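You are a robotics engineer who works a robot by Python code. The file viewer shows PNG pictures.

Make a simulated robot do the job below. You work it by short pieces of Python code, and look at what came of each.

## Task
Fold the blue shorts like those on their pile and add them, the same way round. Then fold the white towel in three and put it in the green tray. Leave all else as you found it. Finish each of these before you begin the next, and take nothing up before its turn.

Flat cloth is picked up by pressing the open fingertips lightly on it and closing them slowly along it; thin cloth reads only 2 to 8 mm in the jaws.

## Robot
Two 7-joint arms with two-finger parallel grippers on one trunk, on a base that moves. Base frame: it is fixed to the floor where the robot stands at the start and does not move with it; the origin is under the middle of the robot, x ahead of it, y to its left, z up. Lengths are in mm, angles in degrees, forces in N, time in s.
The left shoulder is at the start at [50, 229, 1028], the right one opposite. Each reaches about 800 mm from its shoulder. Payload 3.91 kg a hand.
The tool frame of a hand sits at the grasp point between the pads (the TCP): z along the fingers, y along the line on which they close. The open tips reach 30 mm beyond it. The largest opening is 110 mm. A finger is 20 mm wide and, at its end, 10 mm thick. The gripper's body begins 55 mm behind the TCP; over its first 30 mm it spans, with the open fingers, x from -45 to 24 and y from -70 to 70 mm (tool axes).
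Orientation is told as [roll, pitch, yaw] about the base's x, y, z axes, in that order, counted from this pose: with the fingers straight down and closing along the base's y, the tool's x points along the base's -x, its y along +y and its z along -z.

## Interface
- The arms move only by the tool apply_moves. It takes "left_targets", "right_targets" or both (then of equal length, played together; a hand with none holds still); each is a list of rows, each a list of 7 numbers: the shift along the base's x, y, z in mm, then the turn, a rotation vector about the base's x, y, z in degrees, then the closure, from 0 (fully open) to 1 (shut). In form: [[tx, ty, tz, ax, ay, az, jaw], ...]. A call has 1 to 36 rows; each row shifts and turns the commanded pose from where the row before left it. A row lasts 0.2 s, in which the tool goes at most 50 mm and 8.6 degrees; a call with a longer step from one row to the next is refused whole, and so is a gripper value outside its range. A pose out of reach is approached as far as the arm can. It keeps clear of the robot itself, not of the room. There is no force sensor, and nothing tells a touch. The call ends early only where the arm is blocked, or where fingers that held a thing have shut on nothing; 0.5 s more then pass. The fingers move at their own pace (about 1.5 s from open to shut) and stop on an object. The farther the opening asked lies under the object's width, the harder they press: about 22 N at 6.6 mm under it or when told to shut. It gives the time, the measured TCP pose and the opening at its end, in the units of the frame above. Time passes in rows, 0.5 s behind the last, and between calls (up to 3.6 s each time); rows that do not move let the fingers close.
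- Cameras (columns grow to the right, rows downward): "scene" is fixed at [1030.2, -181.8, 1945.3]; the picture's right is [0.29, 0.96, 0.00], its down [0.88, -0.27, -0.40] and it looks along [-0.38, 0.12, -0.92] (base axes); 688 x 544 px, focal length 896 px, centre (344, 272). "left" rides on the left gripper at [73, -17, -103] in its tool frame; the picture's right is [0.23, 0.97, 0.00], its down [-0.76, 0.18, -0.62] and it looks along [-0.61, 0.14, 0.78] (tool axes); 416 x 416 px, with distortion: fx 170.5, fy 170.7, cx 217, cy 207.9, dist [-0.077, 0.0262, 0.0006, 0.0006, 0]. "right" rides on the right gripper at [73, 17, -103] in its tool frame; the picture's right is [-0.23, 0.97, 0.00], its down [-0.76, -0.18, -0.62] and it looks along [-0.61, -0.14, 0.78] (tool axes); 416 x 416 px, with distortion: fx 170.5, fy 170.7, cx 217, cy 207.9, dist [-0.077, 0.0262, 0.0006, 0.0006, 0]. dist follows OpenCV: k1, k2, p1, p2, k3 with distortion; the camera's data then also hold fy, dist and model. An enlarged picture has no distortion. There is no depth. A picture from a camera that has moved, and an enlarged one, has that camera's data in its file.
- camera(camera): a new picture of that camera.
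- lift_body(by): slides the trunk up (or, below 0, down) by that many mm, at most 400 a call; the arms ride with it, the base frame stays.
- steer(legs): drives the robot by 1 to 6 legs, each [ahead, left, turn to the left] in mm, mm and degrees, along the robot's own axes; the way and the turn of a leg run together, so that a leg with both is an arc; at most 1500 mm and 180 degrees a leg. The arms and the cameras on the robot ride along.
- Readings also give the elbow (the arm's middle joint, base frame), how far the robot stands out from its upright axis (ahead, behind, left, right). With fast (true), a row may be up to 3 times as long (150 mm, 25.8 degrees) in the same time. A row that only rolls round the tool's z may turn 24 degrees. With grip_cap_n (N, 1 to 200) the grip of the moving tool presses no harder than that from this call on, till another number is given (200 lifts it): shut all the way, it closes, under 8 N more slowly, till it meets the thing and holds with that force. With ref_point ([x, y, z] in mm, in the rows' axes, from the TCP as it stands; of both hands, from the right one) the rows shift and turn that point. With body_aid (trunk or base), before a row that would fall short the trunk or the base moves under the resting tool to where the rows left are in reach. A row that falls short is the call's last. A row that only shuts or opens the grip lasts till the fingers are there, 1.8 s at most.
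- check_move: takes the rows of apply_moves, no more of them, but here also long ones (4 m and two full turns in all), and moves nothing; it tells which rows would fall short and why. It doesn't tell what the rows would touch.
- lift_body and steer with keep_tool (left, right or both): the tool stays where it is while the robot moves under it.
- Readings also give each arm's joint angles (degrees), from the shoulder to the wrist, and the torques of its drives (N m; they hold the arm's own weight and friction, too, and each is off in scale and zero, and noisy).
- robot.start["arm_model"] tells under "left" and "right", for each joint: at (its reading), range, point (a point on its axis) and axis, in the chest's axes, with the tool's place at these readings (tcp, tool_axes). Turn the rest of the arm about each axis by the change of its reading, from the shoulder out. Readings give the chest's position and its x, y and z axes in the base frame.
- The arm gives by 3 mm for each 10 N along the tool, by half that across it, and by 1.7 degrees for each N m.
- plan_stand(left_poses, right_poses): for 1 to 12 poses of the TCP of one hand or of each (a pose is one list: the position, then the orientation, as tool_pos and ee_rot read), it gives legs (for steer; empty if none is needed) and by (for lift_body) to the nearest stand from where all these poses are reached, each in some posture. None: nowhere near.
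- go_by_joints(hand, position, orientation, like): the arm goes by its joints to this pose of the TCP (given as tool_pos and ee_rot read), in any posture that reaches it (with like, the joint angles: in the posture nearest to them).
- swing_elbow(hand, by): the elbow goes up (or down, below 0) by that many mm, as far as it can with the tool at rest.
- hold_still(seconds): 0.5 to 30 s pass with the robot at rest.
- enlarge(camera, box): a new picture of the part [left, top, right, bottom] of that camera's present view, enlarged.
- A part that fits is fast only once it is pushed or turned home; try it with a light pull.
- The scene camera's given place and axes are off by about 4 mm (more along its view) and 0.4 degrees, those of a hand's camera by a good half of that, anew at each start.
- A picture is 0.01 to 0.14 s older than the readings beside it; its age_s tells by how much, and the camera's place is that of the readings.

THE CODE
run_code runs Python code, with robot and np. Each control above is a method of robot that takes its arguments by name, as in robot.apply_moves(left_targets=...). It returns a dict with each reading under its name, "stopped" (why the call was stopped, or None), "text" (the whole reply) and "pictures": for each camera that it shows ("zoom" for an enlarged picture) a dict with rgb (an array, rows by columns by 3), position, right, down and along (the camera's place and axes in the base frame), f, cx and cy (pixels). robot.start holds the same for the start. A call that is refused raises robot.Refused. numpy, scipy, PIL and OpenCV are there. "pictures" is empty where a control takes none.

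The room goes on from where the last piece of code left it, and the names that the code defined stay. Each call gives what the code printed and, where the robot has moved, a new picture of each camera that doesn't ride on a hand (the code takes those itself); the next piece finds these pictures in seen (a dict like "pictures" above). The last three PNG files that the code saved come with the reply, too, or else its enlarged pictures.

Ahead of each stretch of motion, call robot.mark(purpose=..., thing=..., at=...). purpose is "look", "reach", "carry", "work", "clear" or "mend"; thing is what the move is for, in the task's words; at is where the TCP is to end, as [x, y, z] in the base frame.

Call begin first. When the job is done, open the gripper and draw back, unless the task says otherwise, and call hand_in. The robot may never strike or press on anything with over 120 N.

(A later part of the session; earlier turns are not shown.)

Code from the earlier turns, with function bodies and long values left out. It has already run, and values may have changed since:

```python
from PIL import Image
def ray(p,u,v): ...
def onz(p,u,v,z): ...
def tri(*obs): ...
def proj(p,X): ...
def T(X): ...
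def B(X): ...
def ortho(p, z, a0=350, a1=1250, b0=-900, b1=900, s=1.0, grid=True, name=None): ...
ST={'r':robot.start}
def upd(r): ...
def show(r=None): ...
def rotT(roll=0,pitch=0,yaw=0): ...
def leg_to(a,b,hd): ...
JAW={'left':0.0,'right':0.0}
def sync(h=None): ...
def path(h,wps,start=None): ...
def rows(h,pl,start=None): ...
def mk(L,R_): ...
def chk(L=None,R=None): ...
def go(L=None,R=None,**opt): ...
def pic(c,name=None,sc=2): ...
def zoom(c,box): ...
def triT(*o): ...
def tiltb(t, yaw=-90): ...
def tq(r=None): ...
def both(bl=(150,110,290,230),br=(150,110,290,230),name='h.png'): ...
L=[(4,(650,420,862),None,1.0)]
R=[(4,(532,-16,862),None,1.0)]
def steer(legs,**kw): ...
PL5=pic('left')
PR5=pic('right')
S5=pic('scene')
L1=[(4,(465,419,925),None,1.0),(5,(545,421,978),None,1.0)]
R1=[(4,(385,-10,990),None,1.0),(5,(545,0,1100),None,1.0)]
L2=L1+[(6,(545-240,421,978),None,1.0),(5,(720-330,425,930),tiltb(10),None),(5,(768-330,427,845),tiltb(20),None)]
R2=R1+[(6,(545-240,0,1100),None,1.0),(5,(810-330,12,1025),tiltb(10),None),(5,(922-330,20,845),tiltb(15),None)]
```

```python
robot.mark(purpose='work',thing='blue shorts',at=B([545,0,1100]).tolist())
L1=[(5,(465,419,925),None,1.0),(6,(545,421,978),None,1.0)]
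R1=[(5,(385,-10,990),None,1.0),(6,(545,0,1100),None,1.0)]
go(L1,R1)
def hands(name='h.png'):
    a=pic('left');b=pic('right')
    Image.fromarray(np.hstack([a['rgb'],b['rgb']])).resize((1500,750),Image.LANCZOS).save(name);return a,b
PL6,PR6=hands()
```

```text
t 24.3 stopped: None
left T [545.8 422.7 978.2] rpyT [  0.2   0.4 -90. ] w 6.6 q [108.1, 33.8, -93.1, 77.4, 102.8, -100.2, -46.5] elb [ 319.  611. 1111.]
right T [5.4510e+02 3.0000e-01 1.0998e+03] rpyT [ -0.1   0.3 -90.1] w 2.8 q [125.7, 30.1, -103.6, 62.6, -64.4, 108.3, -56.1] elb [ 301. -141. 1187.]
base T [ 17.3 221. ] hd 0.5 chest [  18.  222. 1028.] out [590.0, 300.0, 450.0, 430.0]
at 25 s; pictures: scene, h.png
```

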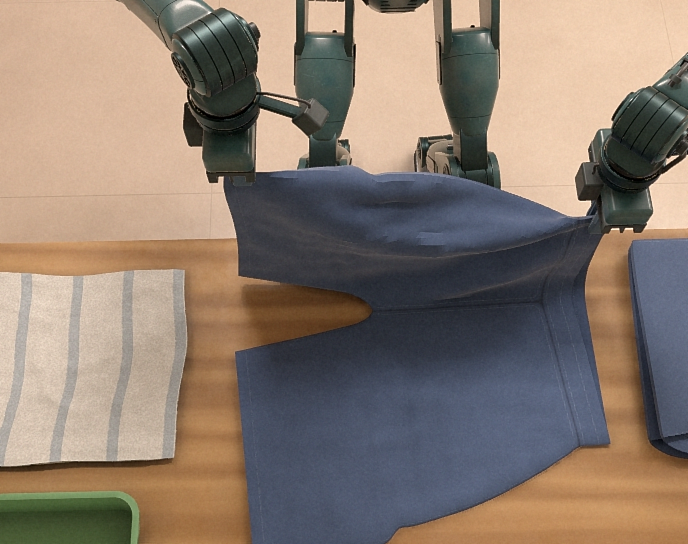

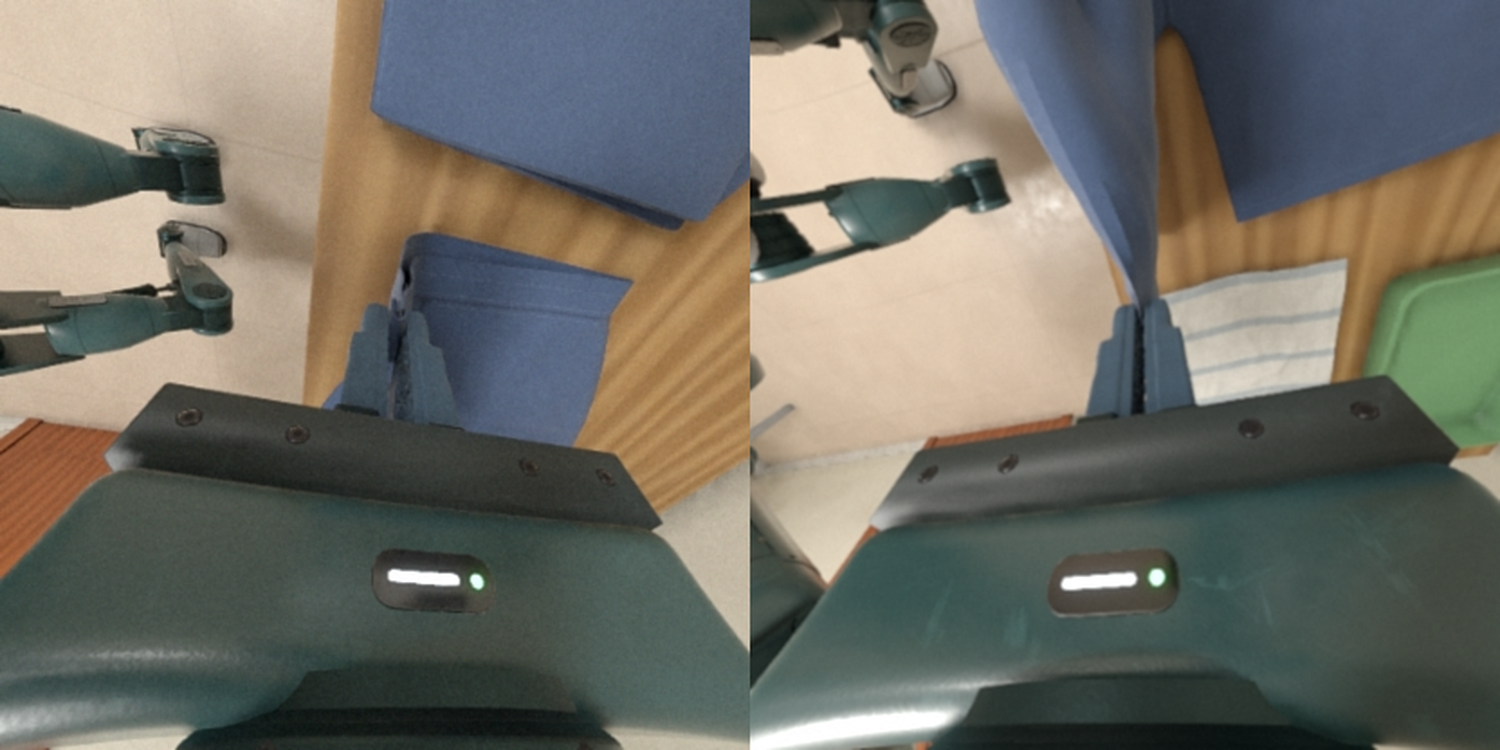

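```python
robot.mark(purpose='work',thing='blue shorts',at=B([640,0,1100]).tolist())
steer([[95,0,0]])
steer([[235,0,0]],keep_tool='both')
PL7,PR7=hands()
ortho(PR7,799,450,1050,-200,600,0.8,name='o2.png');
```

```text
t 25.9 stopped: None
left T [639.4 423.2 977.8] rpyT [  0.2   0.4 -90. ] w 6.6 q [108.1, 33.9, -93.1, 77.6, 102.8, -100.2, -46.3] elb [ 412.  612. 1111.]
right T [ 639.2    1.2 1099.5] rpyT [ -0.1   0.3 -90.1] w 2.8 q [125.7, 30.1, -103.6, 62.6, -64.4, 108.3, -56.1] elb [ 394. -141. 1187.]
base T [114.5 223.5] hd 0.7 chest [ 112.  223. 1028.] out [590.0, 300.0, 450.0, 430.0]
t 31.2 stopped: None
left T [632.4 424.9 978.3] rpyT [  0.3   0.5 -89.7] w 6.6 q [115.6, 56.6, -85.4, 132.2, 117.8, -99.7, -12.3] elb [ 550.  707. 1111.]
right T [ 634.1    3.2 1099.3] rpyT [ -0.2   0.6 -89.8] w 2.8 q [142.5, 56.9, -96.2, 116.6, -45.6, 109.4, -23.0] elb [ 513. -249. 1175.]
base T [342.9 225.3] hd 1.0 chest [ 341.  226. 1028.] out [360.0, 300.0, 540.0, 540.0]
code3:15: RuntimeWarning: overflow encountered in cast
  uv=proj(p,X).astype(np.float32)
at 31 s; pictures: scene, h.png, o2.png
```

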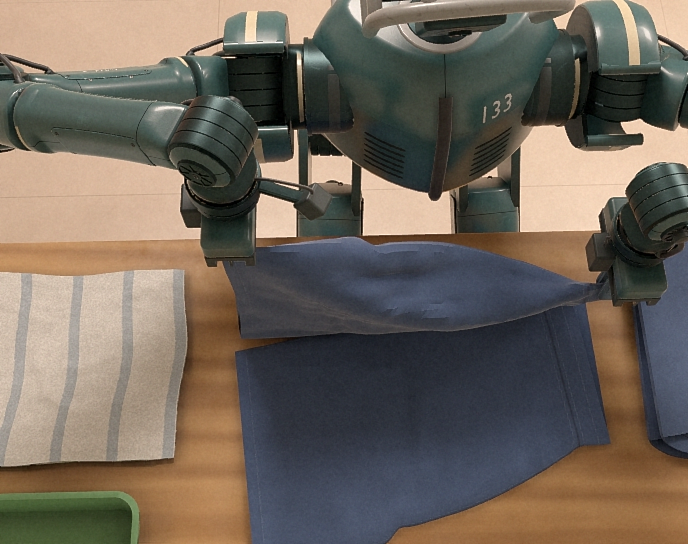

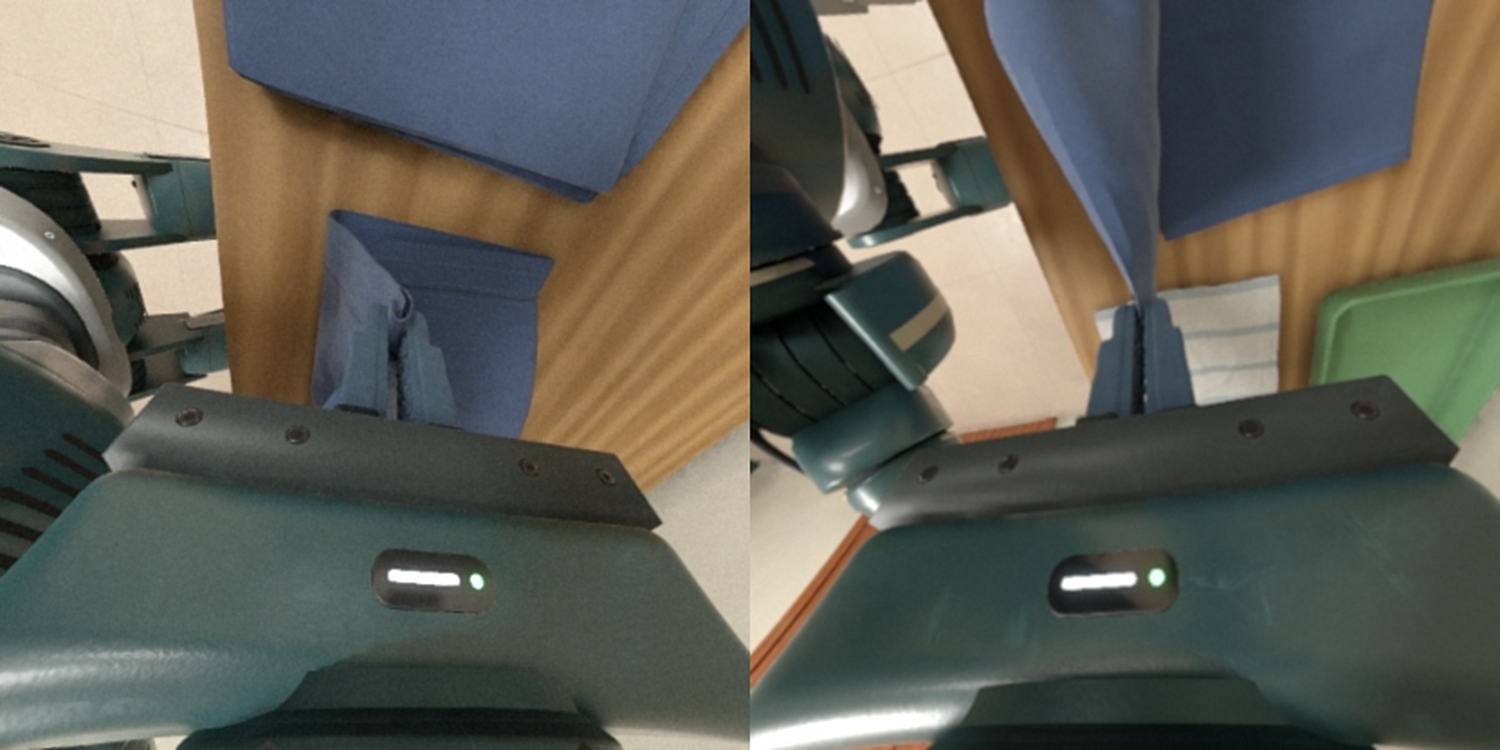

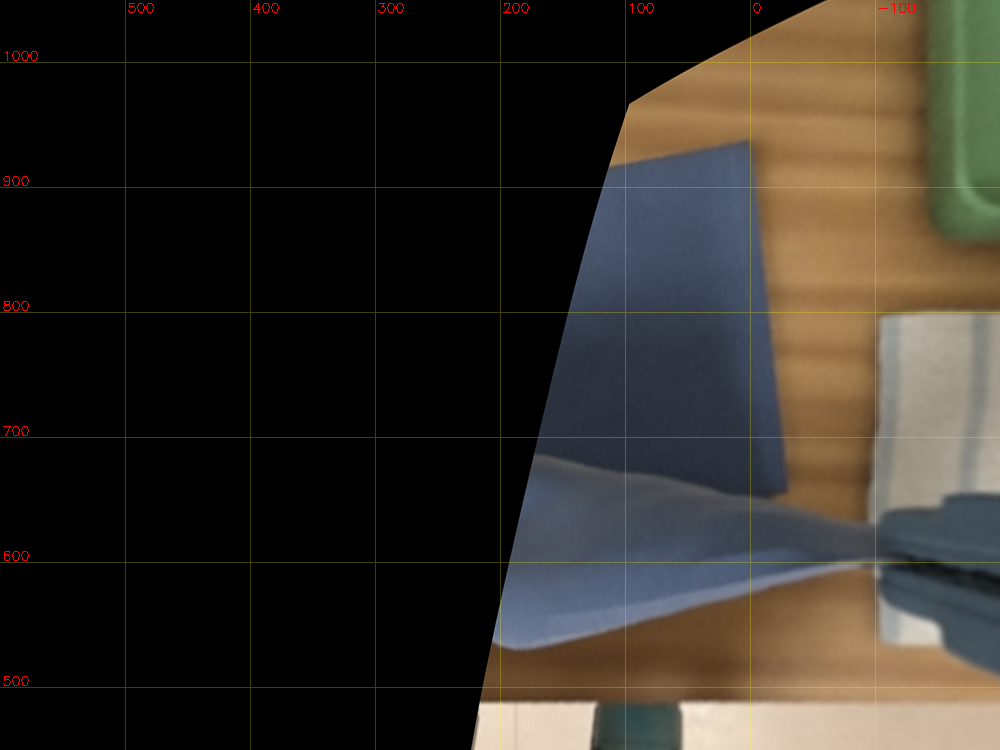

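```python
import warnings;warnings.filterwarnings('ignore')
np.set_printoptions(suppress=True)
L=[(5,(715,427,938),tiltb(8),1.0),(7,(770,429,846),tiltb(20),1.0)]
R=[(5,(800,12,1035),tiltb(8),1.0),(7,(924,19,846),tiltb(18),1.0)]
chk(L,R)
robot.mark(purpose='work',thing='blue shorts',at=B([924,19,846]).tolist())
go(L,R)
PL8,PR8=hands()
S8=pic('scene');ortho(S8,803,450,950,-100,600,0.6,name='o1.png');
```

```text
left_targets 12 max step 20.8 1.7
right_targets 12 max step 39.8 1.6
every row is in reach
t 35.0 stopped: None
left T [769.7 427.4 846.1] rpyT [-20.2   0.  -90. ] w 6.6 q [94.6, 40.6, -97.2, 92.8, 109.0, -98.4, -38.6] elb [ 632.  647. 1046.]
right T [924.3  19.  846.1] rpyT [-17.9  -0.3 -90.1] w 2.8 q [96.2, 17.0, -109.6, 38.9, -66.2, 100.5, -68.7] elb [ 697.  -69. 1054.]
base T [343.  225.2] hd 1.0 chest [ 341.  226. 1028.] out [690.0, 300.0, 480.0, 370.0]
at 35 s; pictures: scene, h.png, o1.png
```

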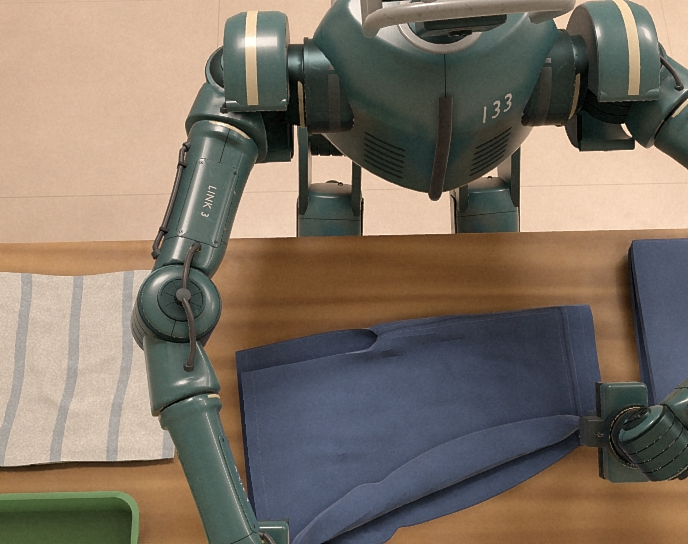

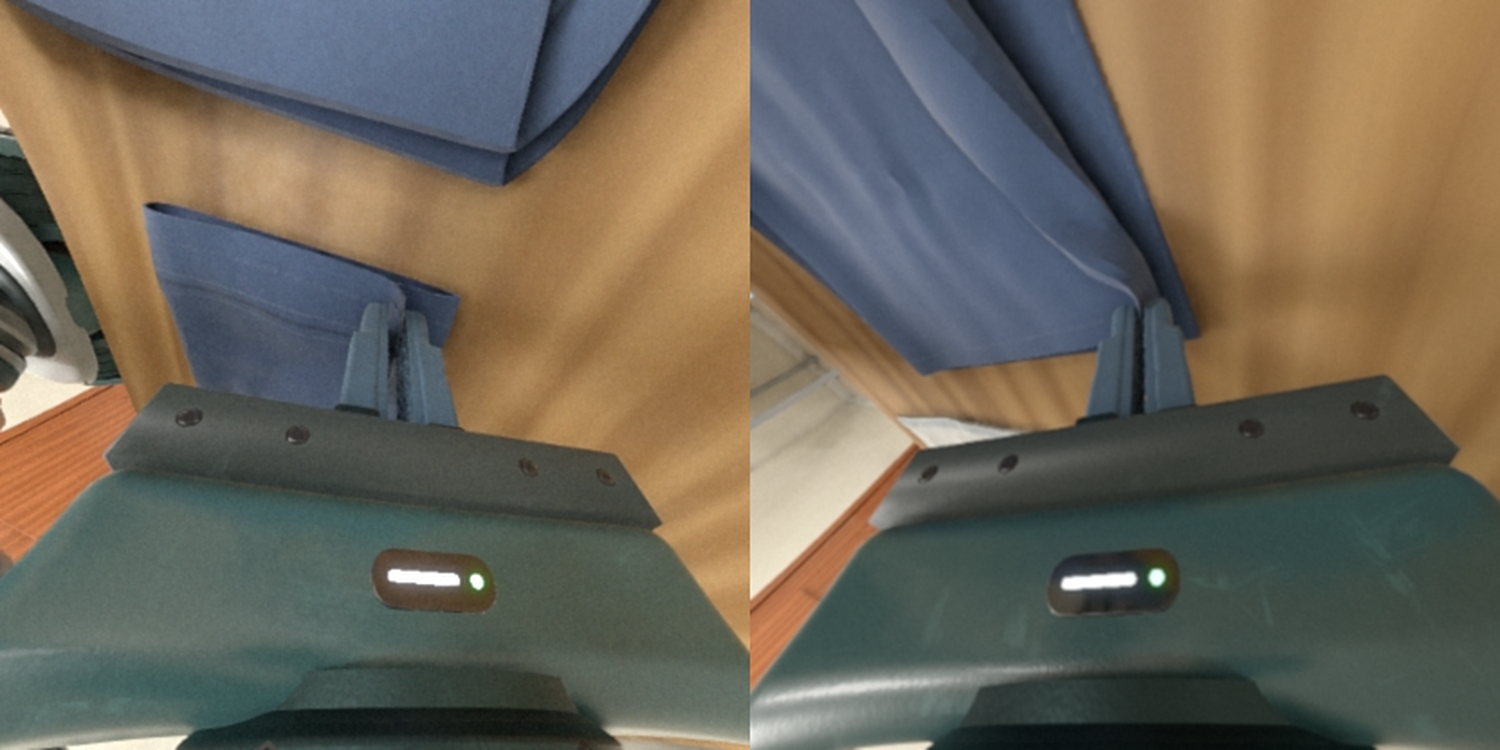

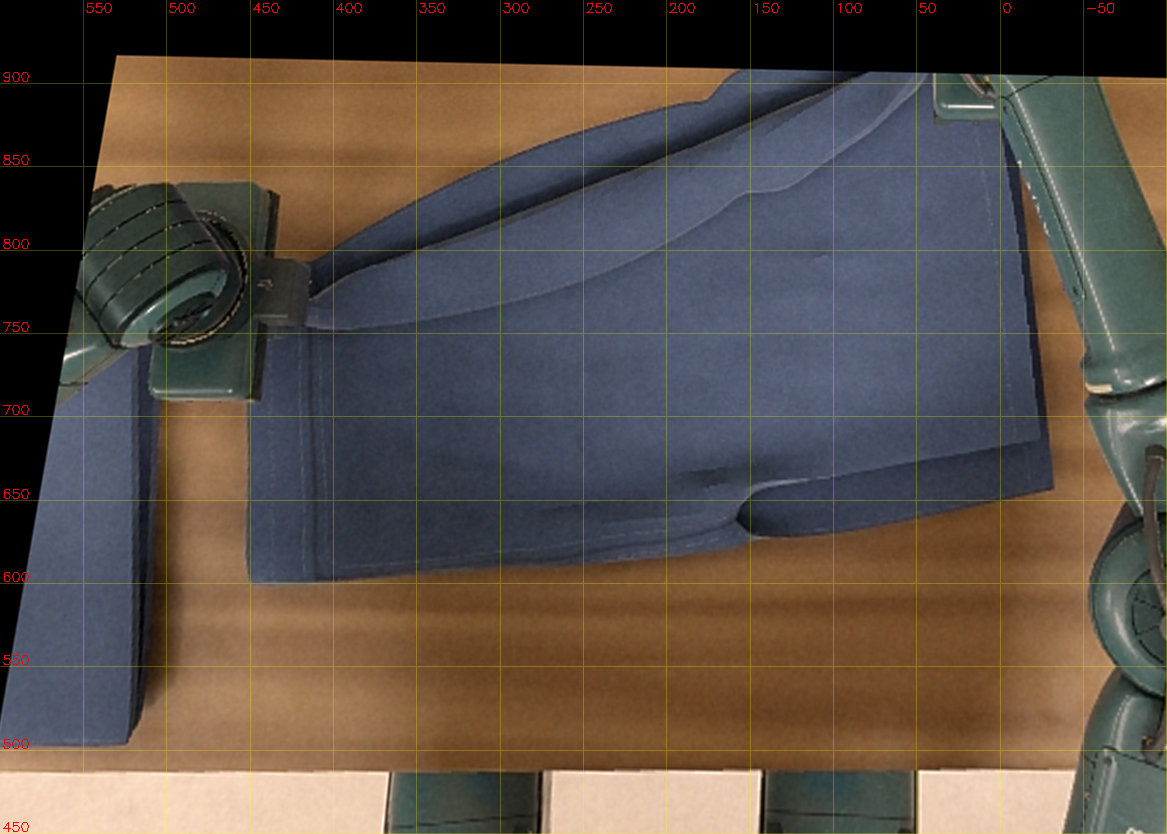

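```python
a,b=both((150,110,290,230),(130,90,280,230))
Ze=zoom('scene',[220,290,620,544]);Image.fromarray(Ze['rgb']).resize((1376,1088),Image.LANCZOS).save('ze.png')
ortho(PR8,803,600,1000,-100,300,0.5,name='o2.png');
```

```text
at 35 s; pictures: h.png, ze.png, o2.png
```

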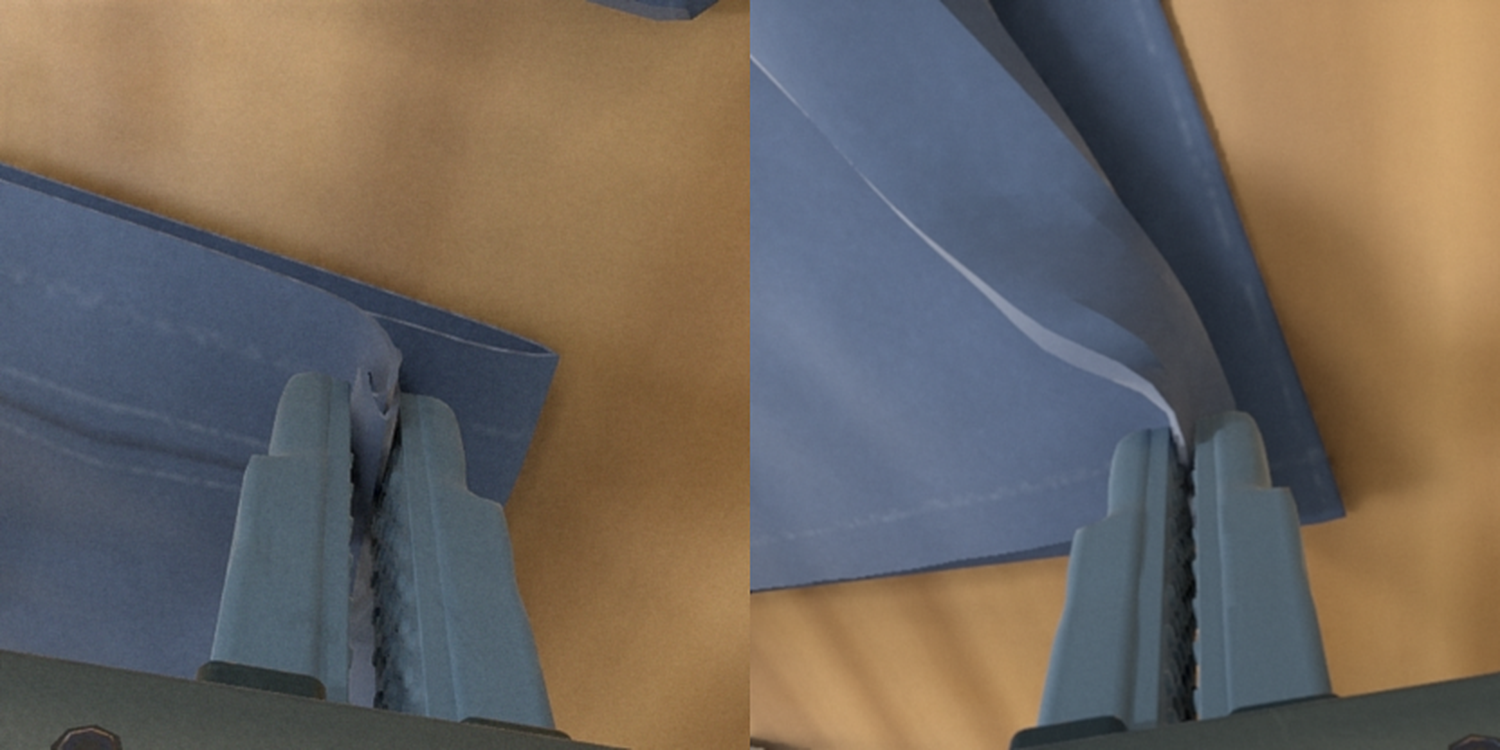

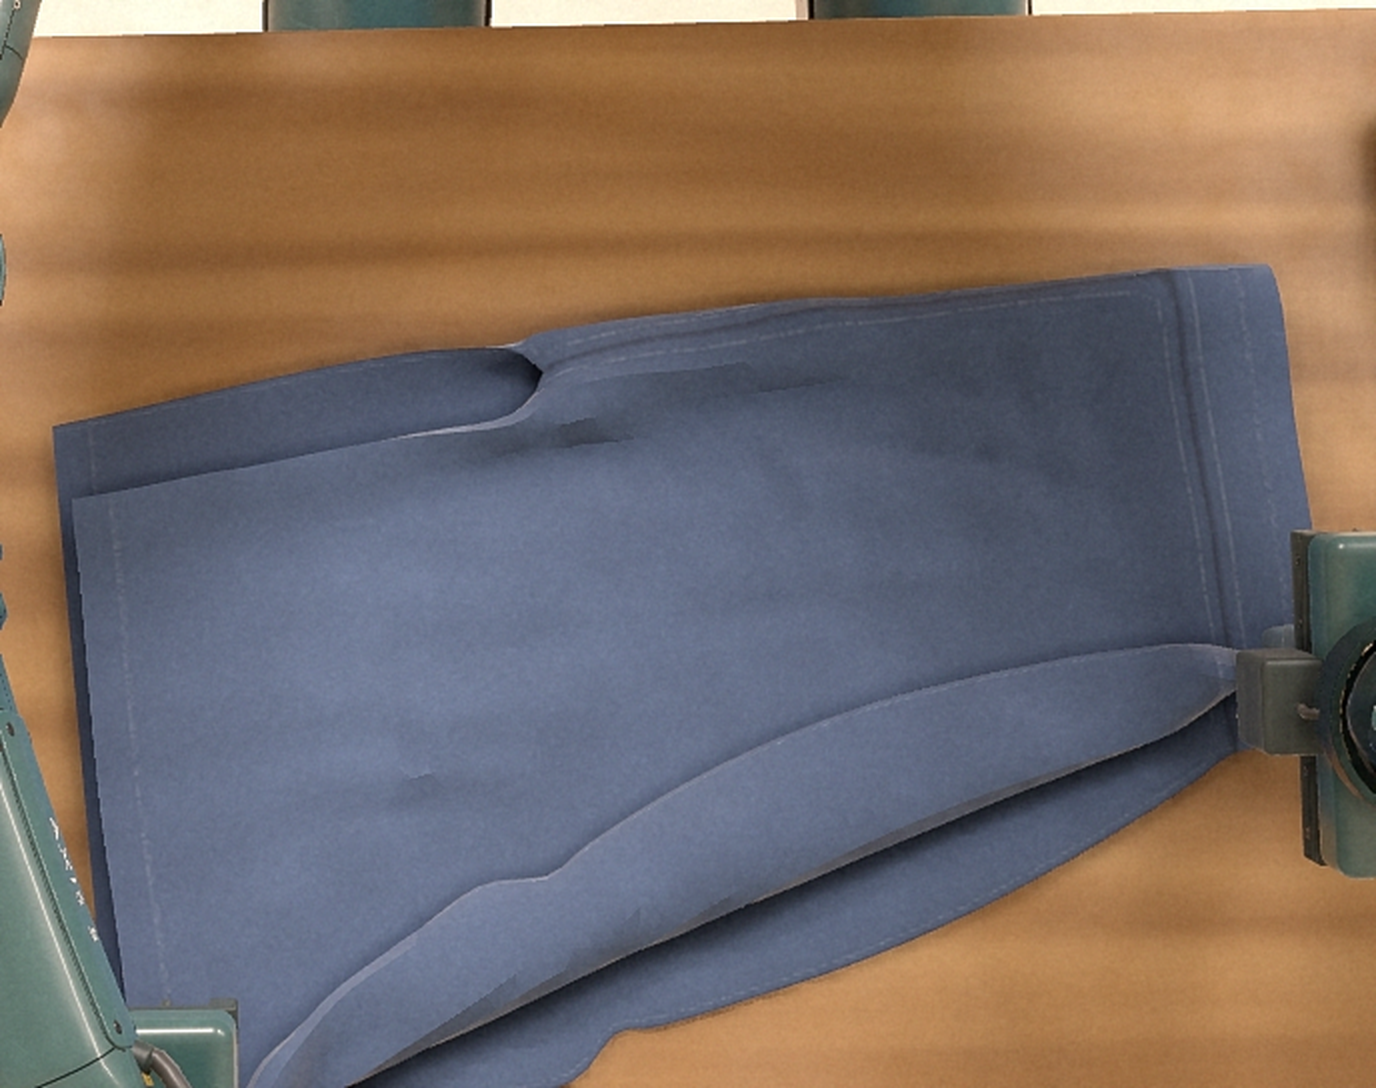

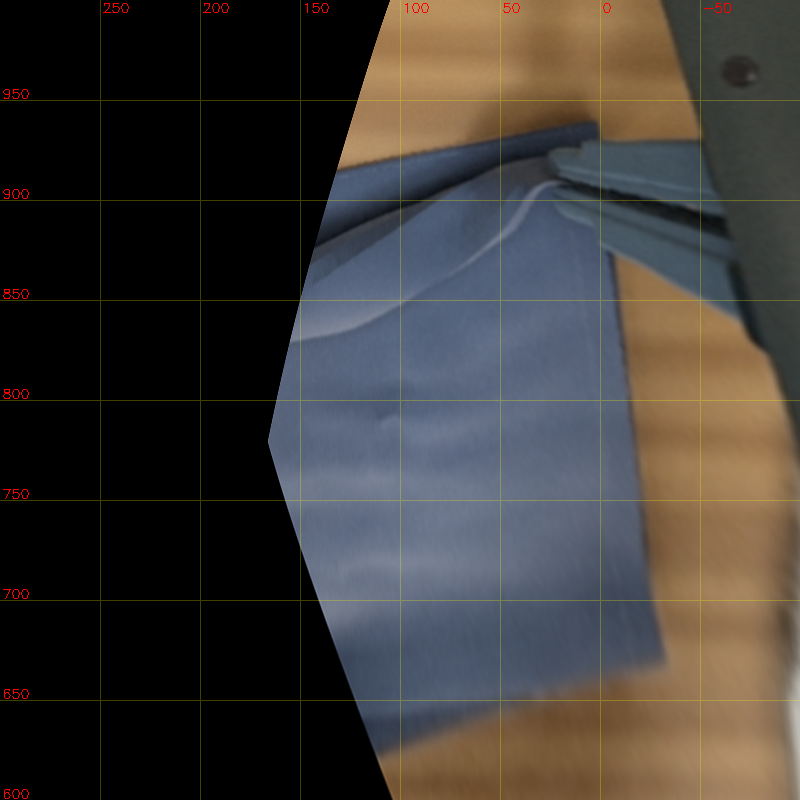

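```python
Zf=zoom('right',[60,150,200,240]);Image.fromarray(Zf['rgb']).resize((832,832),Image.LANCZOS).save('zf.png')
Zg=zoom('right',[0,0,200,200]);Image.fromarray(Zg['rgb']).resize((832,832),Image.LANCZOS).save('zg.png')
Zh=zoom('left',[60,90,200,220]);Image.fromarray(Zh['rgb']).resize((832,832),Image.LANCZOS).save('zh.png')
print(triT((Ze,36.5,249),(PR8,95.4,207)))
print(triT((Ze,27,213),(PR8,93,207)))
```

```text
(array([689.1, -22.8, 810.7]), [0.5, 0.5])
(array([656.4, -32.8, 799.2]), [1.1, 1.1])
at 35 s; pictures: zf.png, zg.png, zh.png
```

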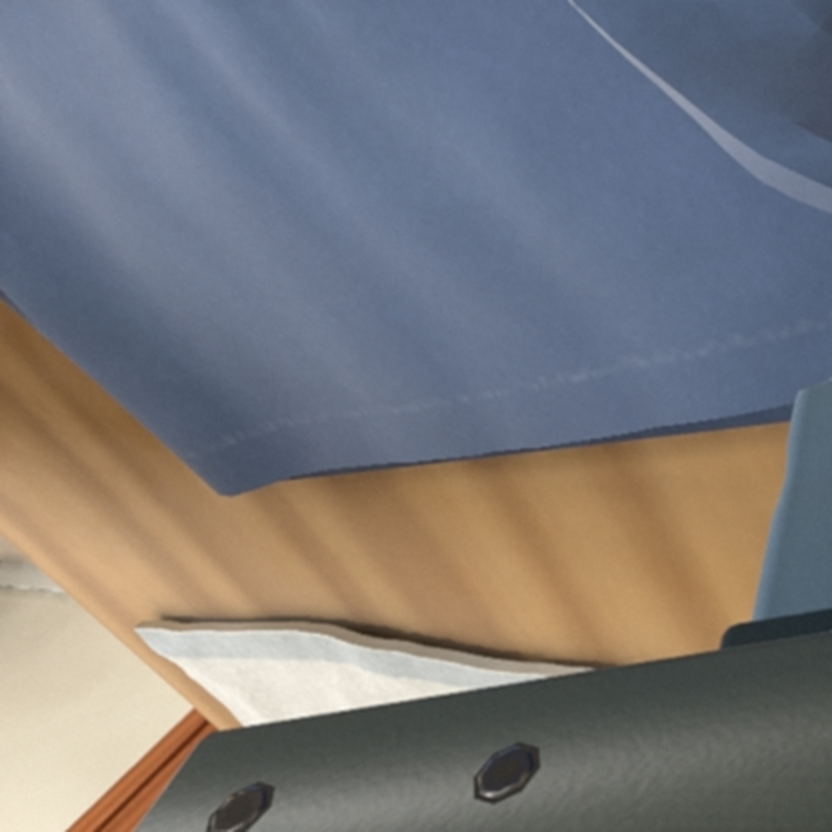

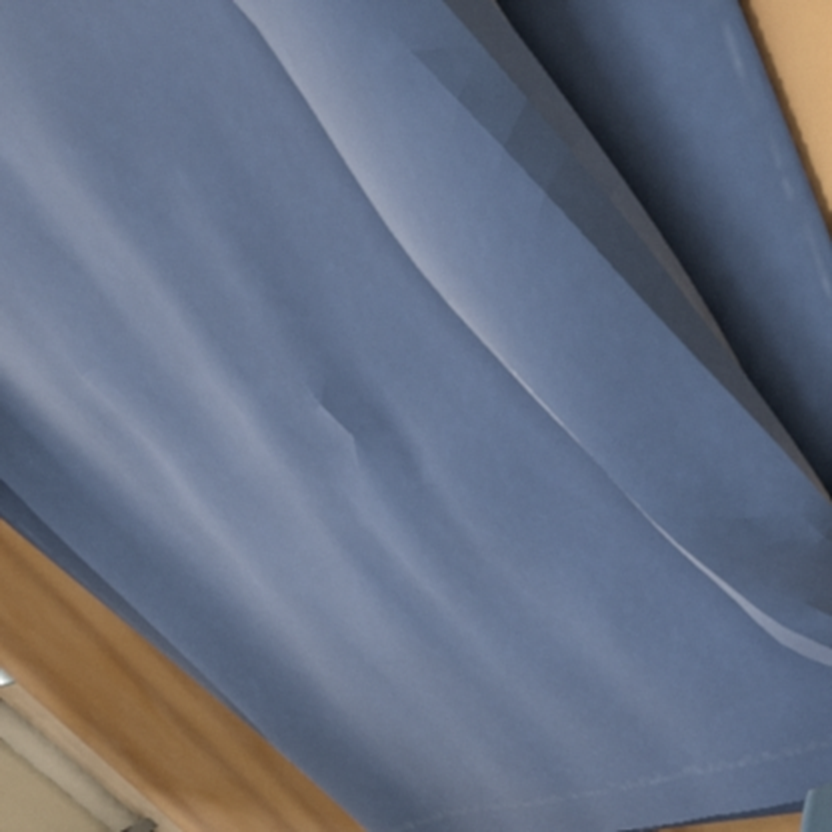

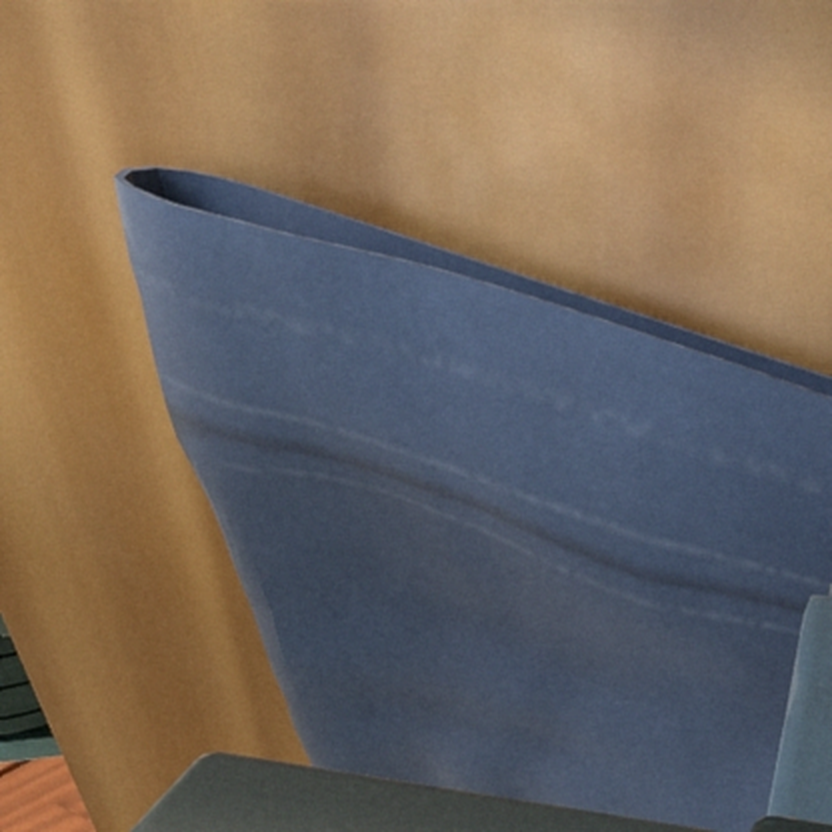

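```python
robot.mark(purpose='mend',thing='blue shorts',at=B([890,10,843]).tolist())
L=[(5,(715,427,925),tiltb(12),1.0),(6,(635,425,972),tiltb(6),1.0),(6,(695,427,920),tiltb(12),1.0),(7,(762,428,843),tiltb(25),1.0)]
R=[(5,(800,12,1005),tiltb(12),1.0),(6,(640,2,1092),tiltb(6),1.0),(6,(768,6,985),tiltb(12),1.0),(7,(892,10,843),tiltb(25),1.0)]
chk(L,R)
go(L,R)
PL9,PR9=hands()
S9=pic('scene');ortho(S9,803,450,950,-100,600,0.6,name='o1.png');
```

```text
left_targets 24 max step 21.5 1.9
right_targets 24 max step 45.6 1.9
every row is in reach
t 40.3 stopped: None
left T [761.  427.  843.1] rpyT [-24.9   0.2 -89.9] w 6.3 q [93.8, 39.7, -97.8, 91.1, 112.0, -100.7, -38.7] elb [ 635.  643. 1043.]
right T [891.6  10.7 842.8] rpyT [-24.8   0.1 -90. ] w 2.8 q [96.6, 21.0, -110.9, 45.9, -62.6, 104.0, -66.1] elb [ 691.  -90. 1055.]
base T [343.  225.2] hd 1.0 chest [ 340.  226. 1028.] out [680.0, 300.0, 480.0, 390.0]
at 40 s; pictures: scene, h.png, o1.png
```

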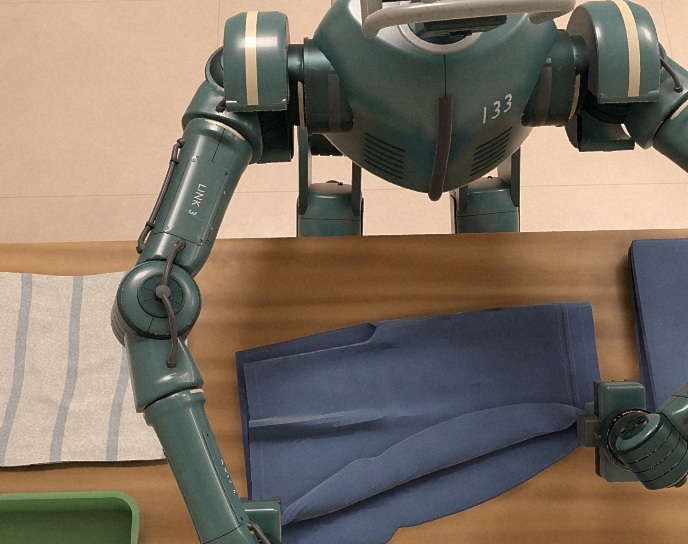

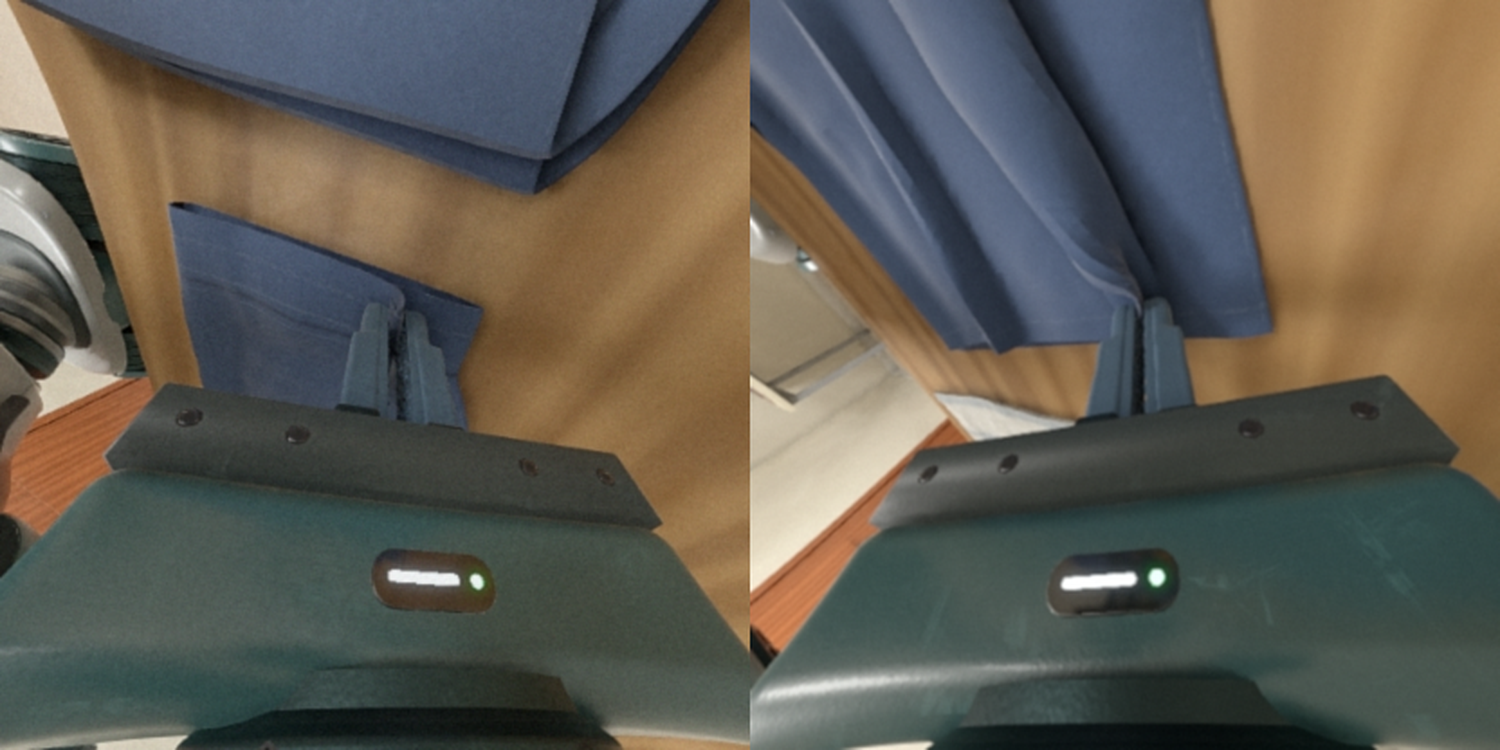

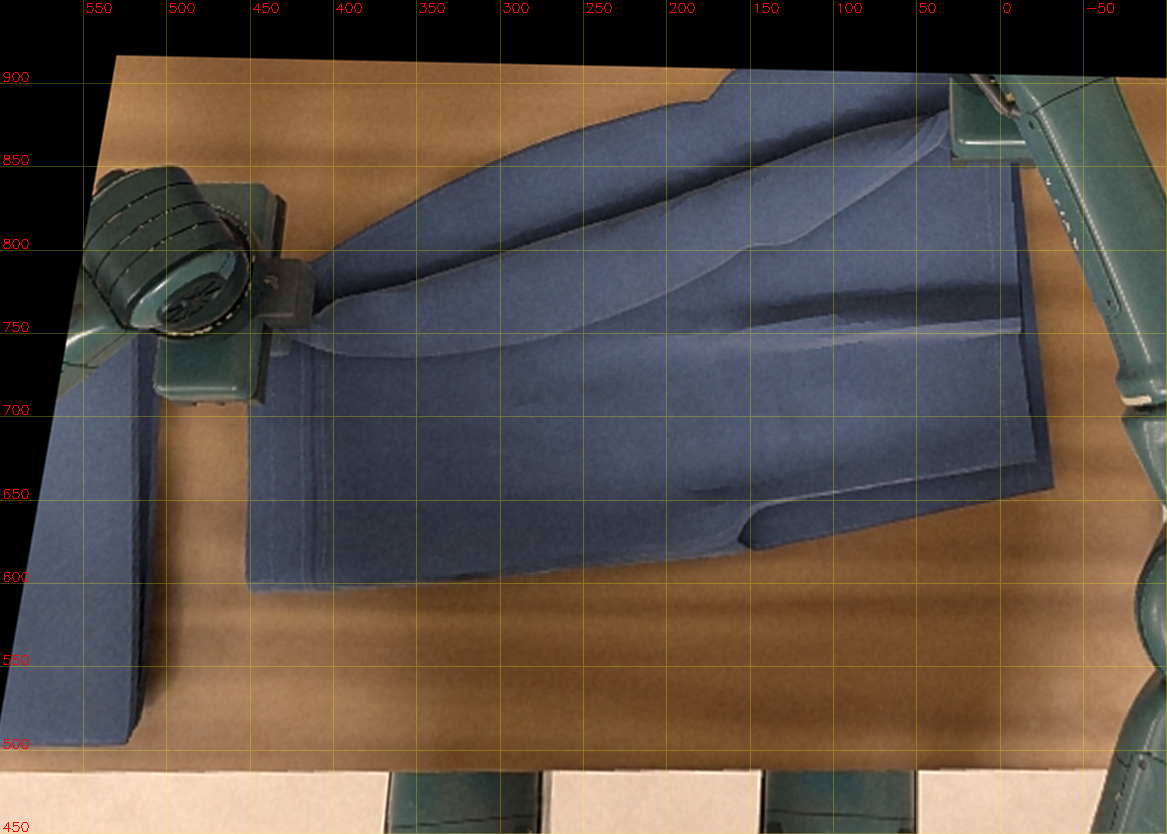

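```python
robot.mark(purpose='work',thing='blue shorts',at=B([910,10,845]).tolist())
L=[(3,(764,428,845),None,1.0)]
R=[(3,(910,10,845),None,1.0)]
go(L,R)
robot.mark(purpose='clear',thing='blue shorts',at=B([905,15,930]).tolist())
j=1-36/110
L=[(3,(768,428,851),None,j),(2,(785,428,880),tiltb(18),j),(3,(785,430,935),tiltb(0),j)]
R=[(3,(914,10,851),None,j),(2,(930,10,880),tiltb(18),j),(3,(925,15,935),tiltb(0),j)]
chk(L,R);go(L,R)
PL9,PR9=hands()
S9=pic('scene');ortho(S9,803,450,950,-100,600,0.6,name='o1.png');
```

```text
t 41.3 stopped: None
left T [763.5 427.1 845.8] rpyT [-24.8   0.1 -89.9] w 6.3 q [94.0, 39.5, -97.6, 90.6, 112.1, -101.0, -39.0] elb [ 635.  642. 1044.]
right T [910.6  10.3 845.9] rpyT [-24.7   0.  -90. ] w 2.8 q [94.9, 15.2, -111.0, 33.4, -63.4, 106.9, -72.1] elb [ 699.  -60. 1047.]
base T [343.  225.2] hd 1.0 chest [ 341.  226. 1028.] out [700.0, 300.0, 480.0, 360.0]
left_targets 8 max step 19.9 6.0
right_targets 8 max step 20.3 6.0
every row is in reach
t 48.4 stopped: None
left T [784.8 428.9 935.2] rpyT [ -0.2   0.1 -89.8] w 36.4 q [106.1, 45.6, -93.1, 103.0, 103.0, -95.8, -33.0] elb [ 606.  667. 1092.]
right T [926.   16.1 935.2] rpyT [  0.1  -0.1 -90. ] w 36.0 q [110.7, 28.5, -110.4, 63.3, -69.4, 89.4, -57.6] elb [ 662. -129. 1122.]
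base T [343.1 225.2] hd 1.0 chest [ 341.  226. 1028.] out [640.0, 300.0, 500.0, 430.0]
at 48 s; pictures: scene, h.png, o1.png
```

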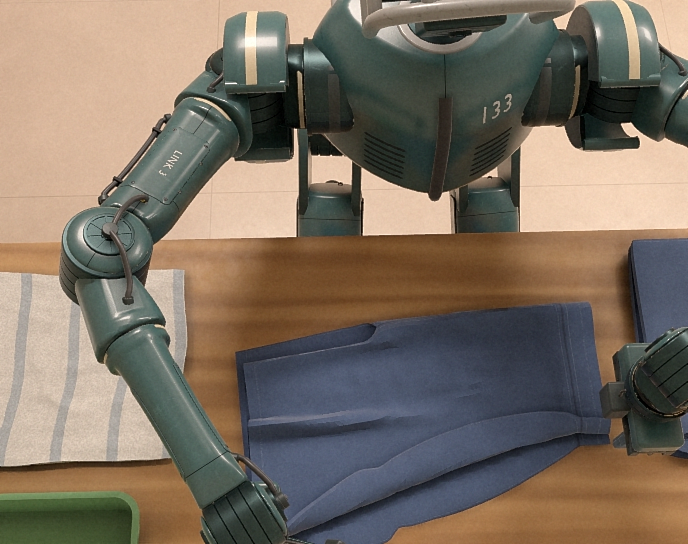

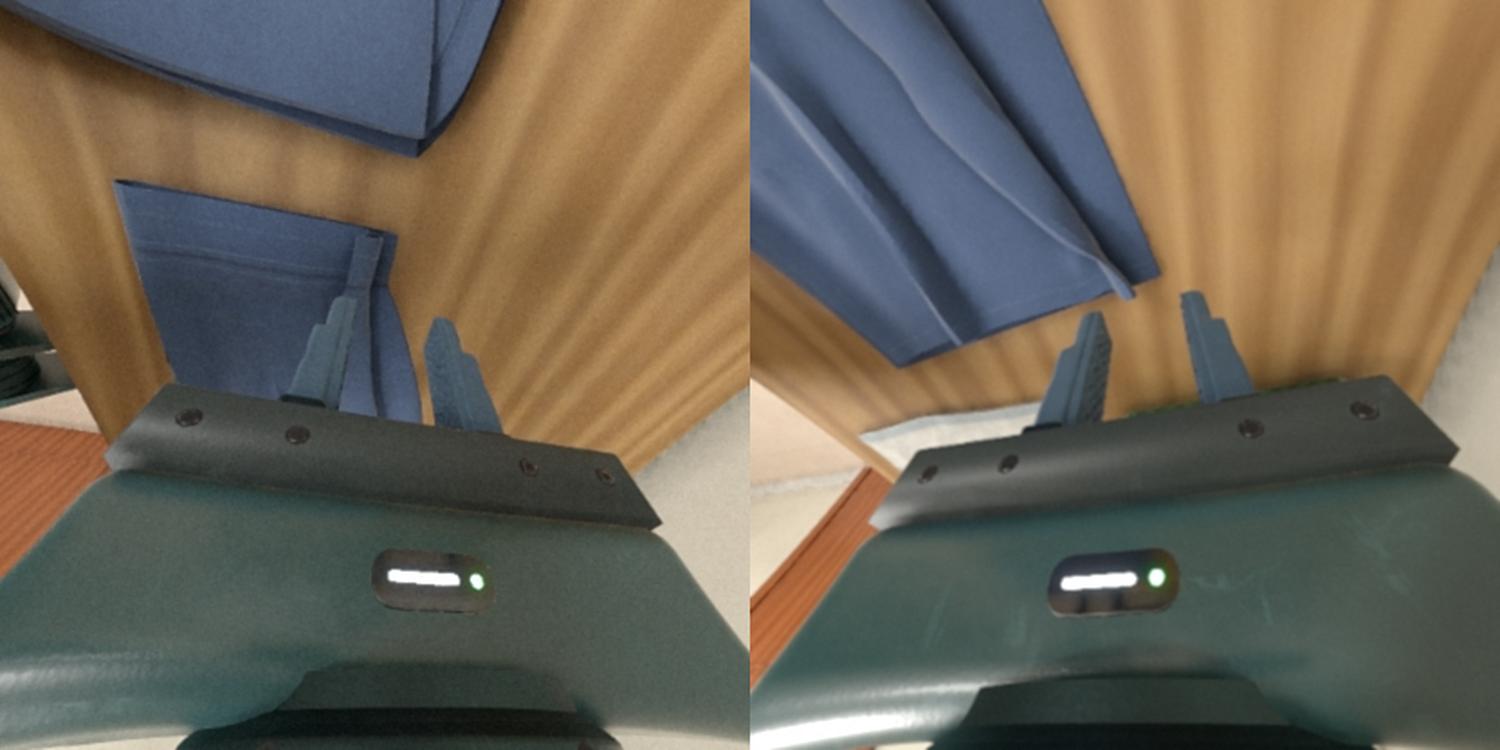

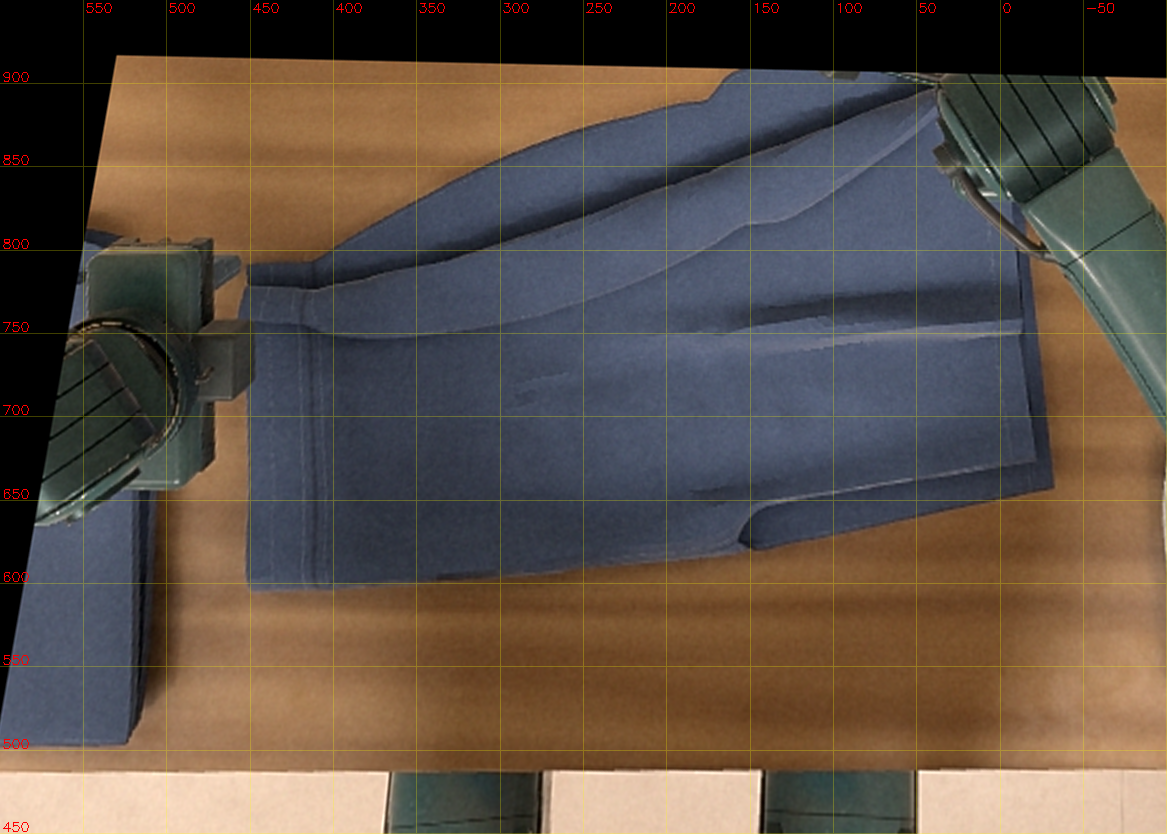

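```python
Ze=zoom('scene',[220,290,620,544]);Image.fromarray(Ze['rgb']).resize((1376,1088),Image.LANCZOS).save('ze.png')
Zg=zoom('right',[20,0,250,210]);Zh=zoom('left',[150,100,270,220])
Image.fromarray(Zg['rgb']).resize((832,832),Image.LANCZOS).save('zg.png');Image.fromarray(Zh['rgb']).resize((832,832),Image.LANCZOS).save('zh.png')
```

```text
at 48 s; pictures: ze.png, zg.png, zh.png
```

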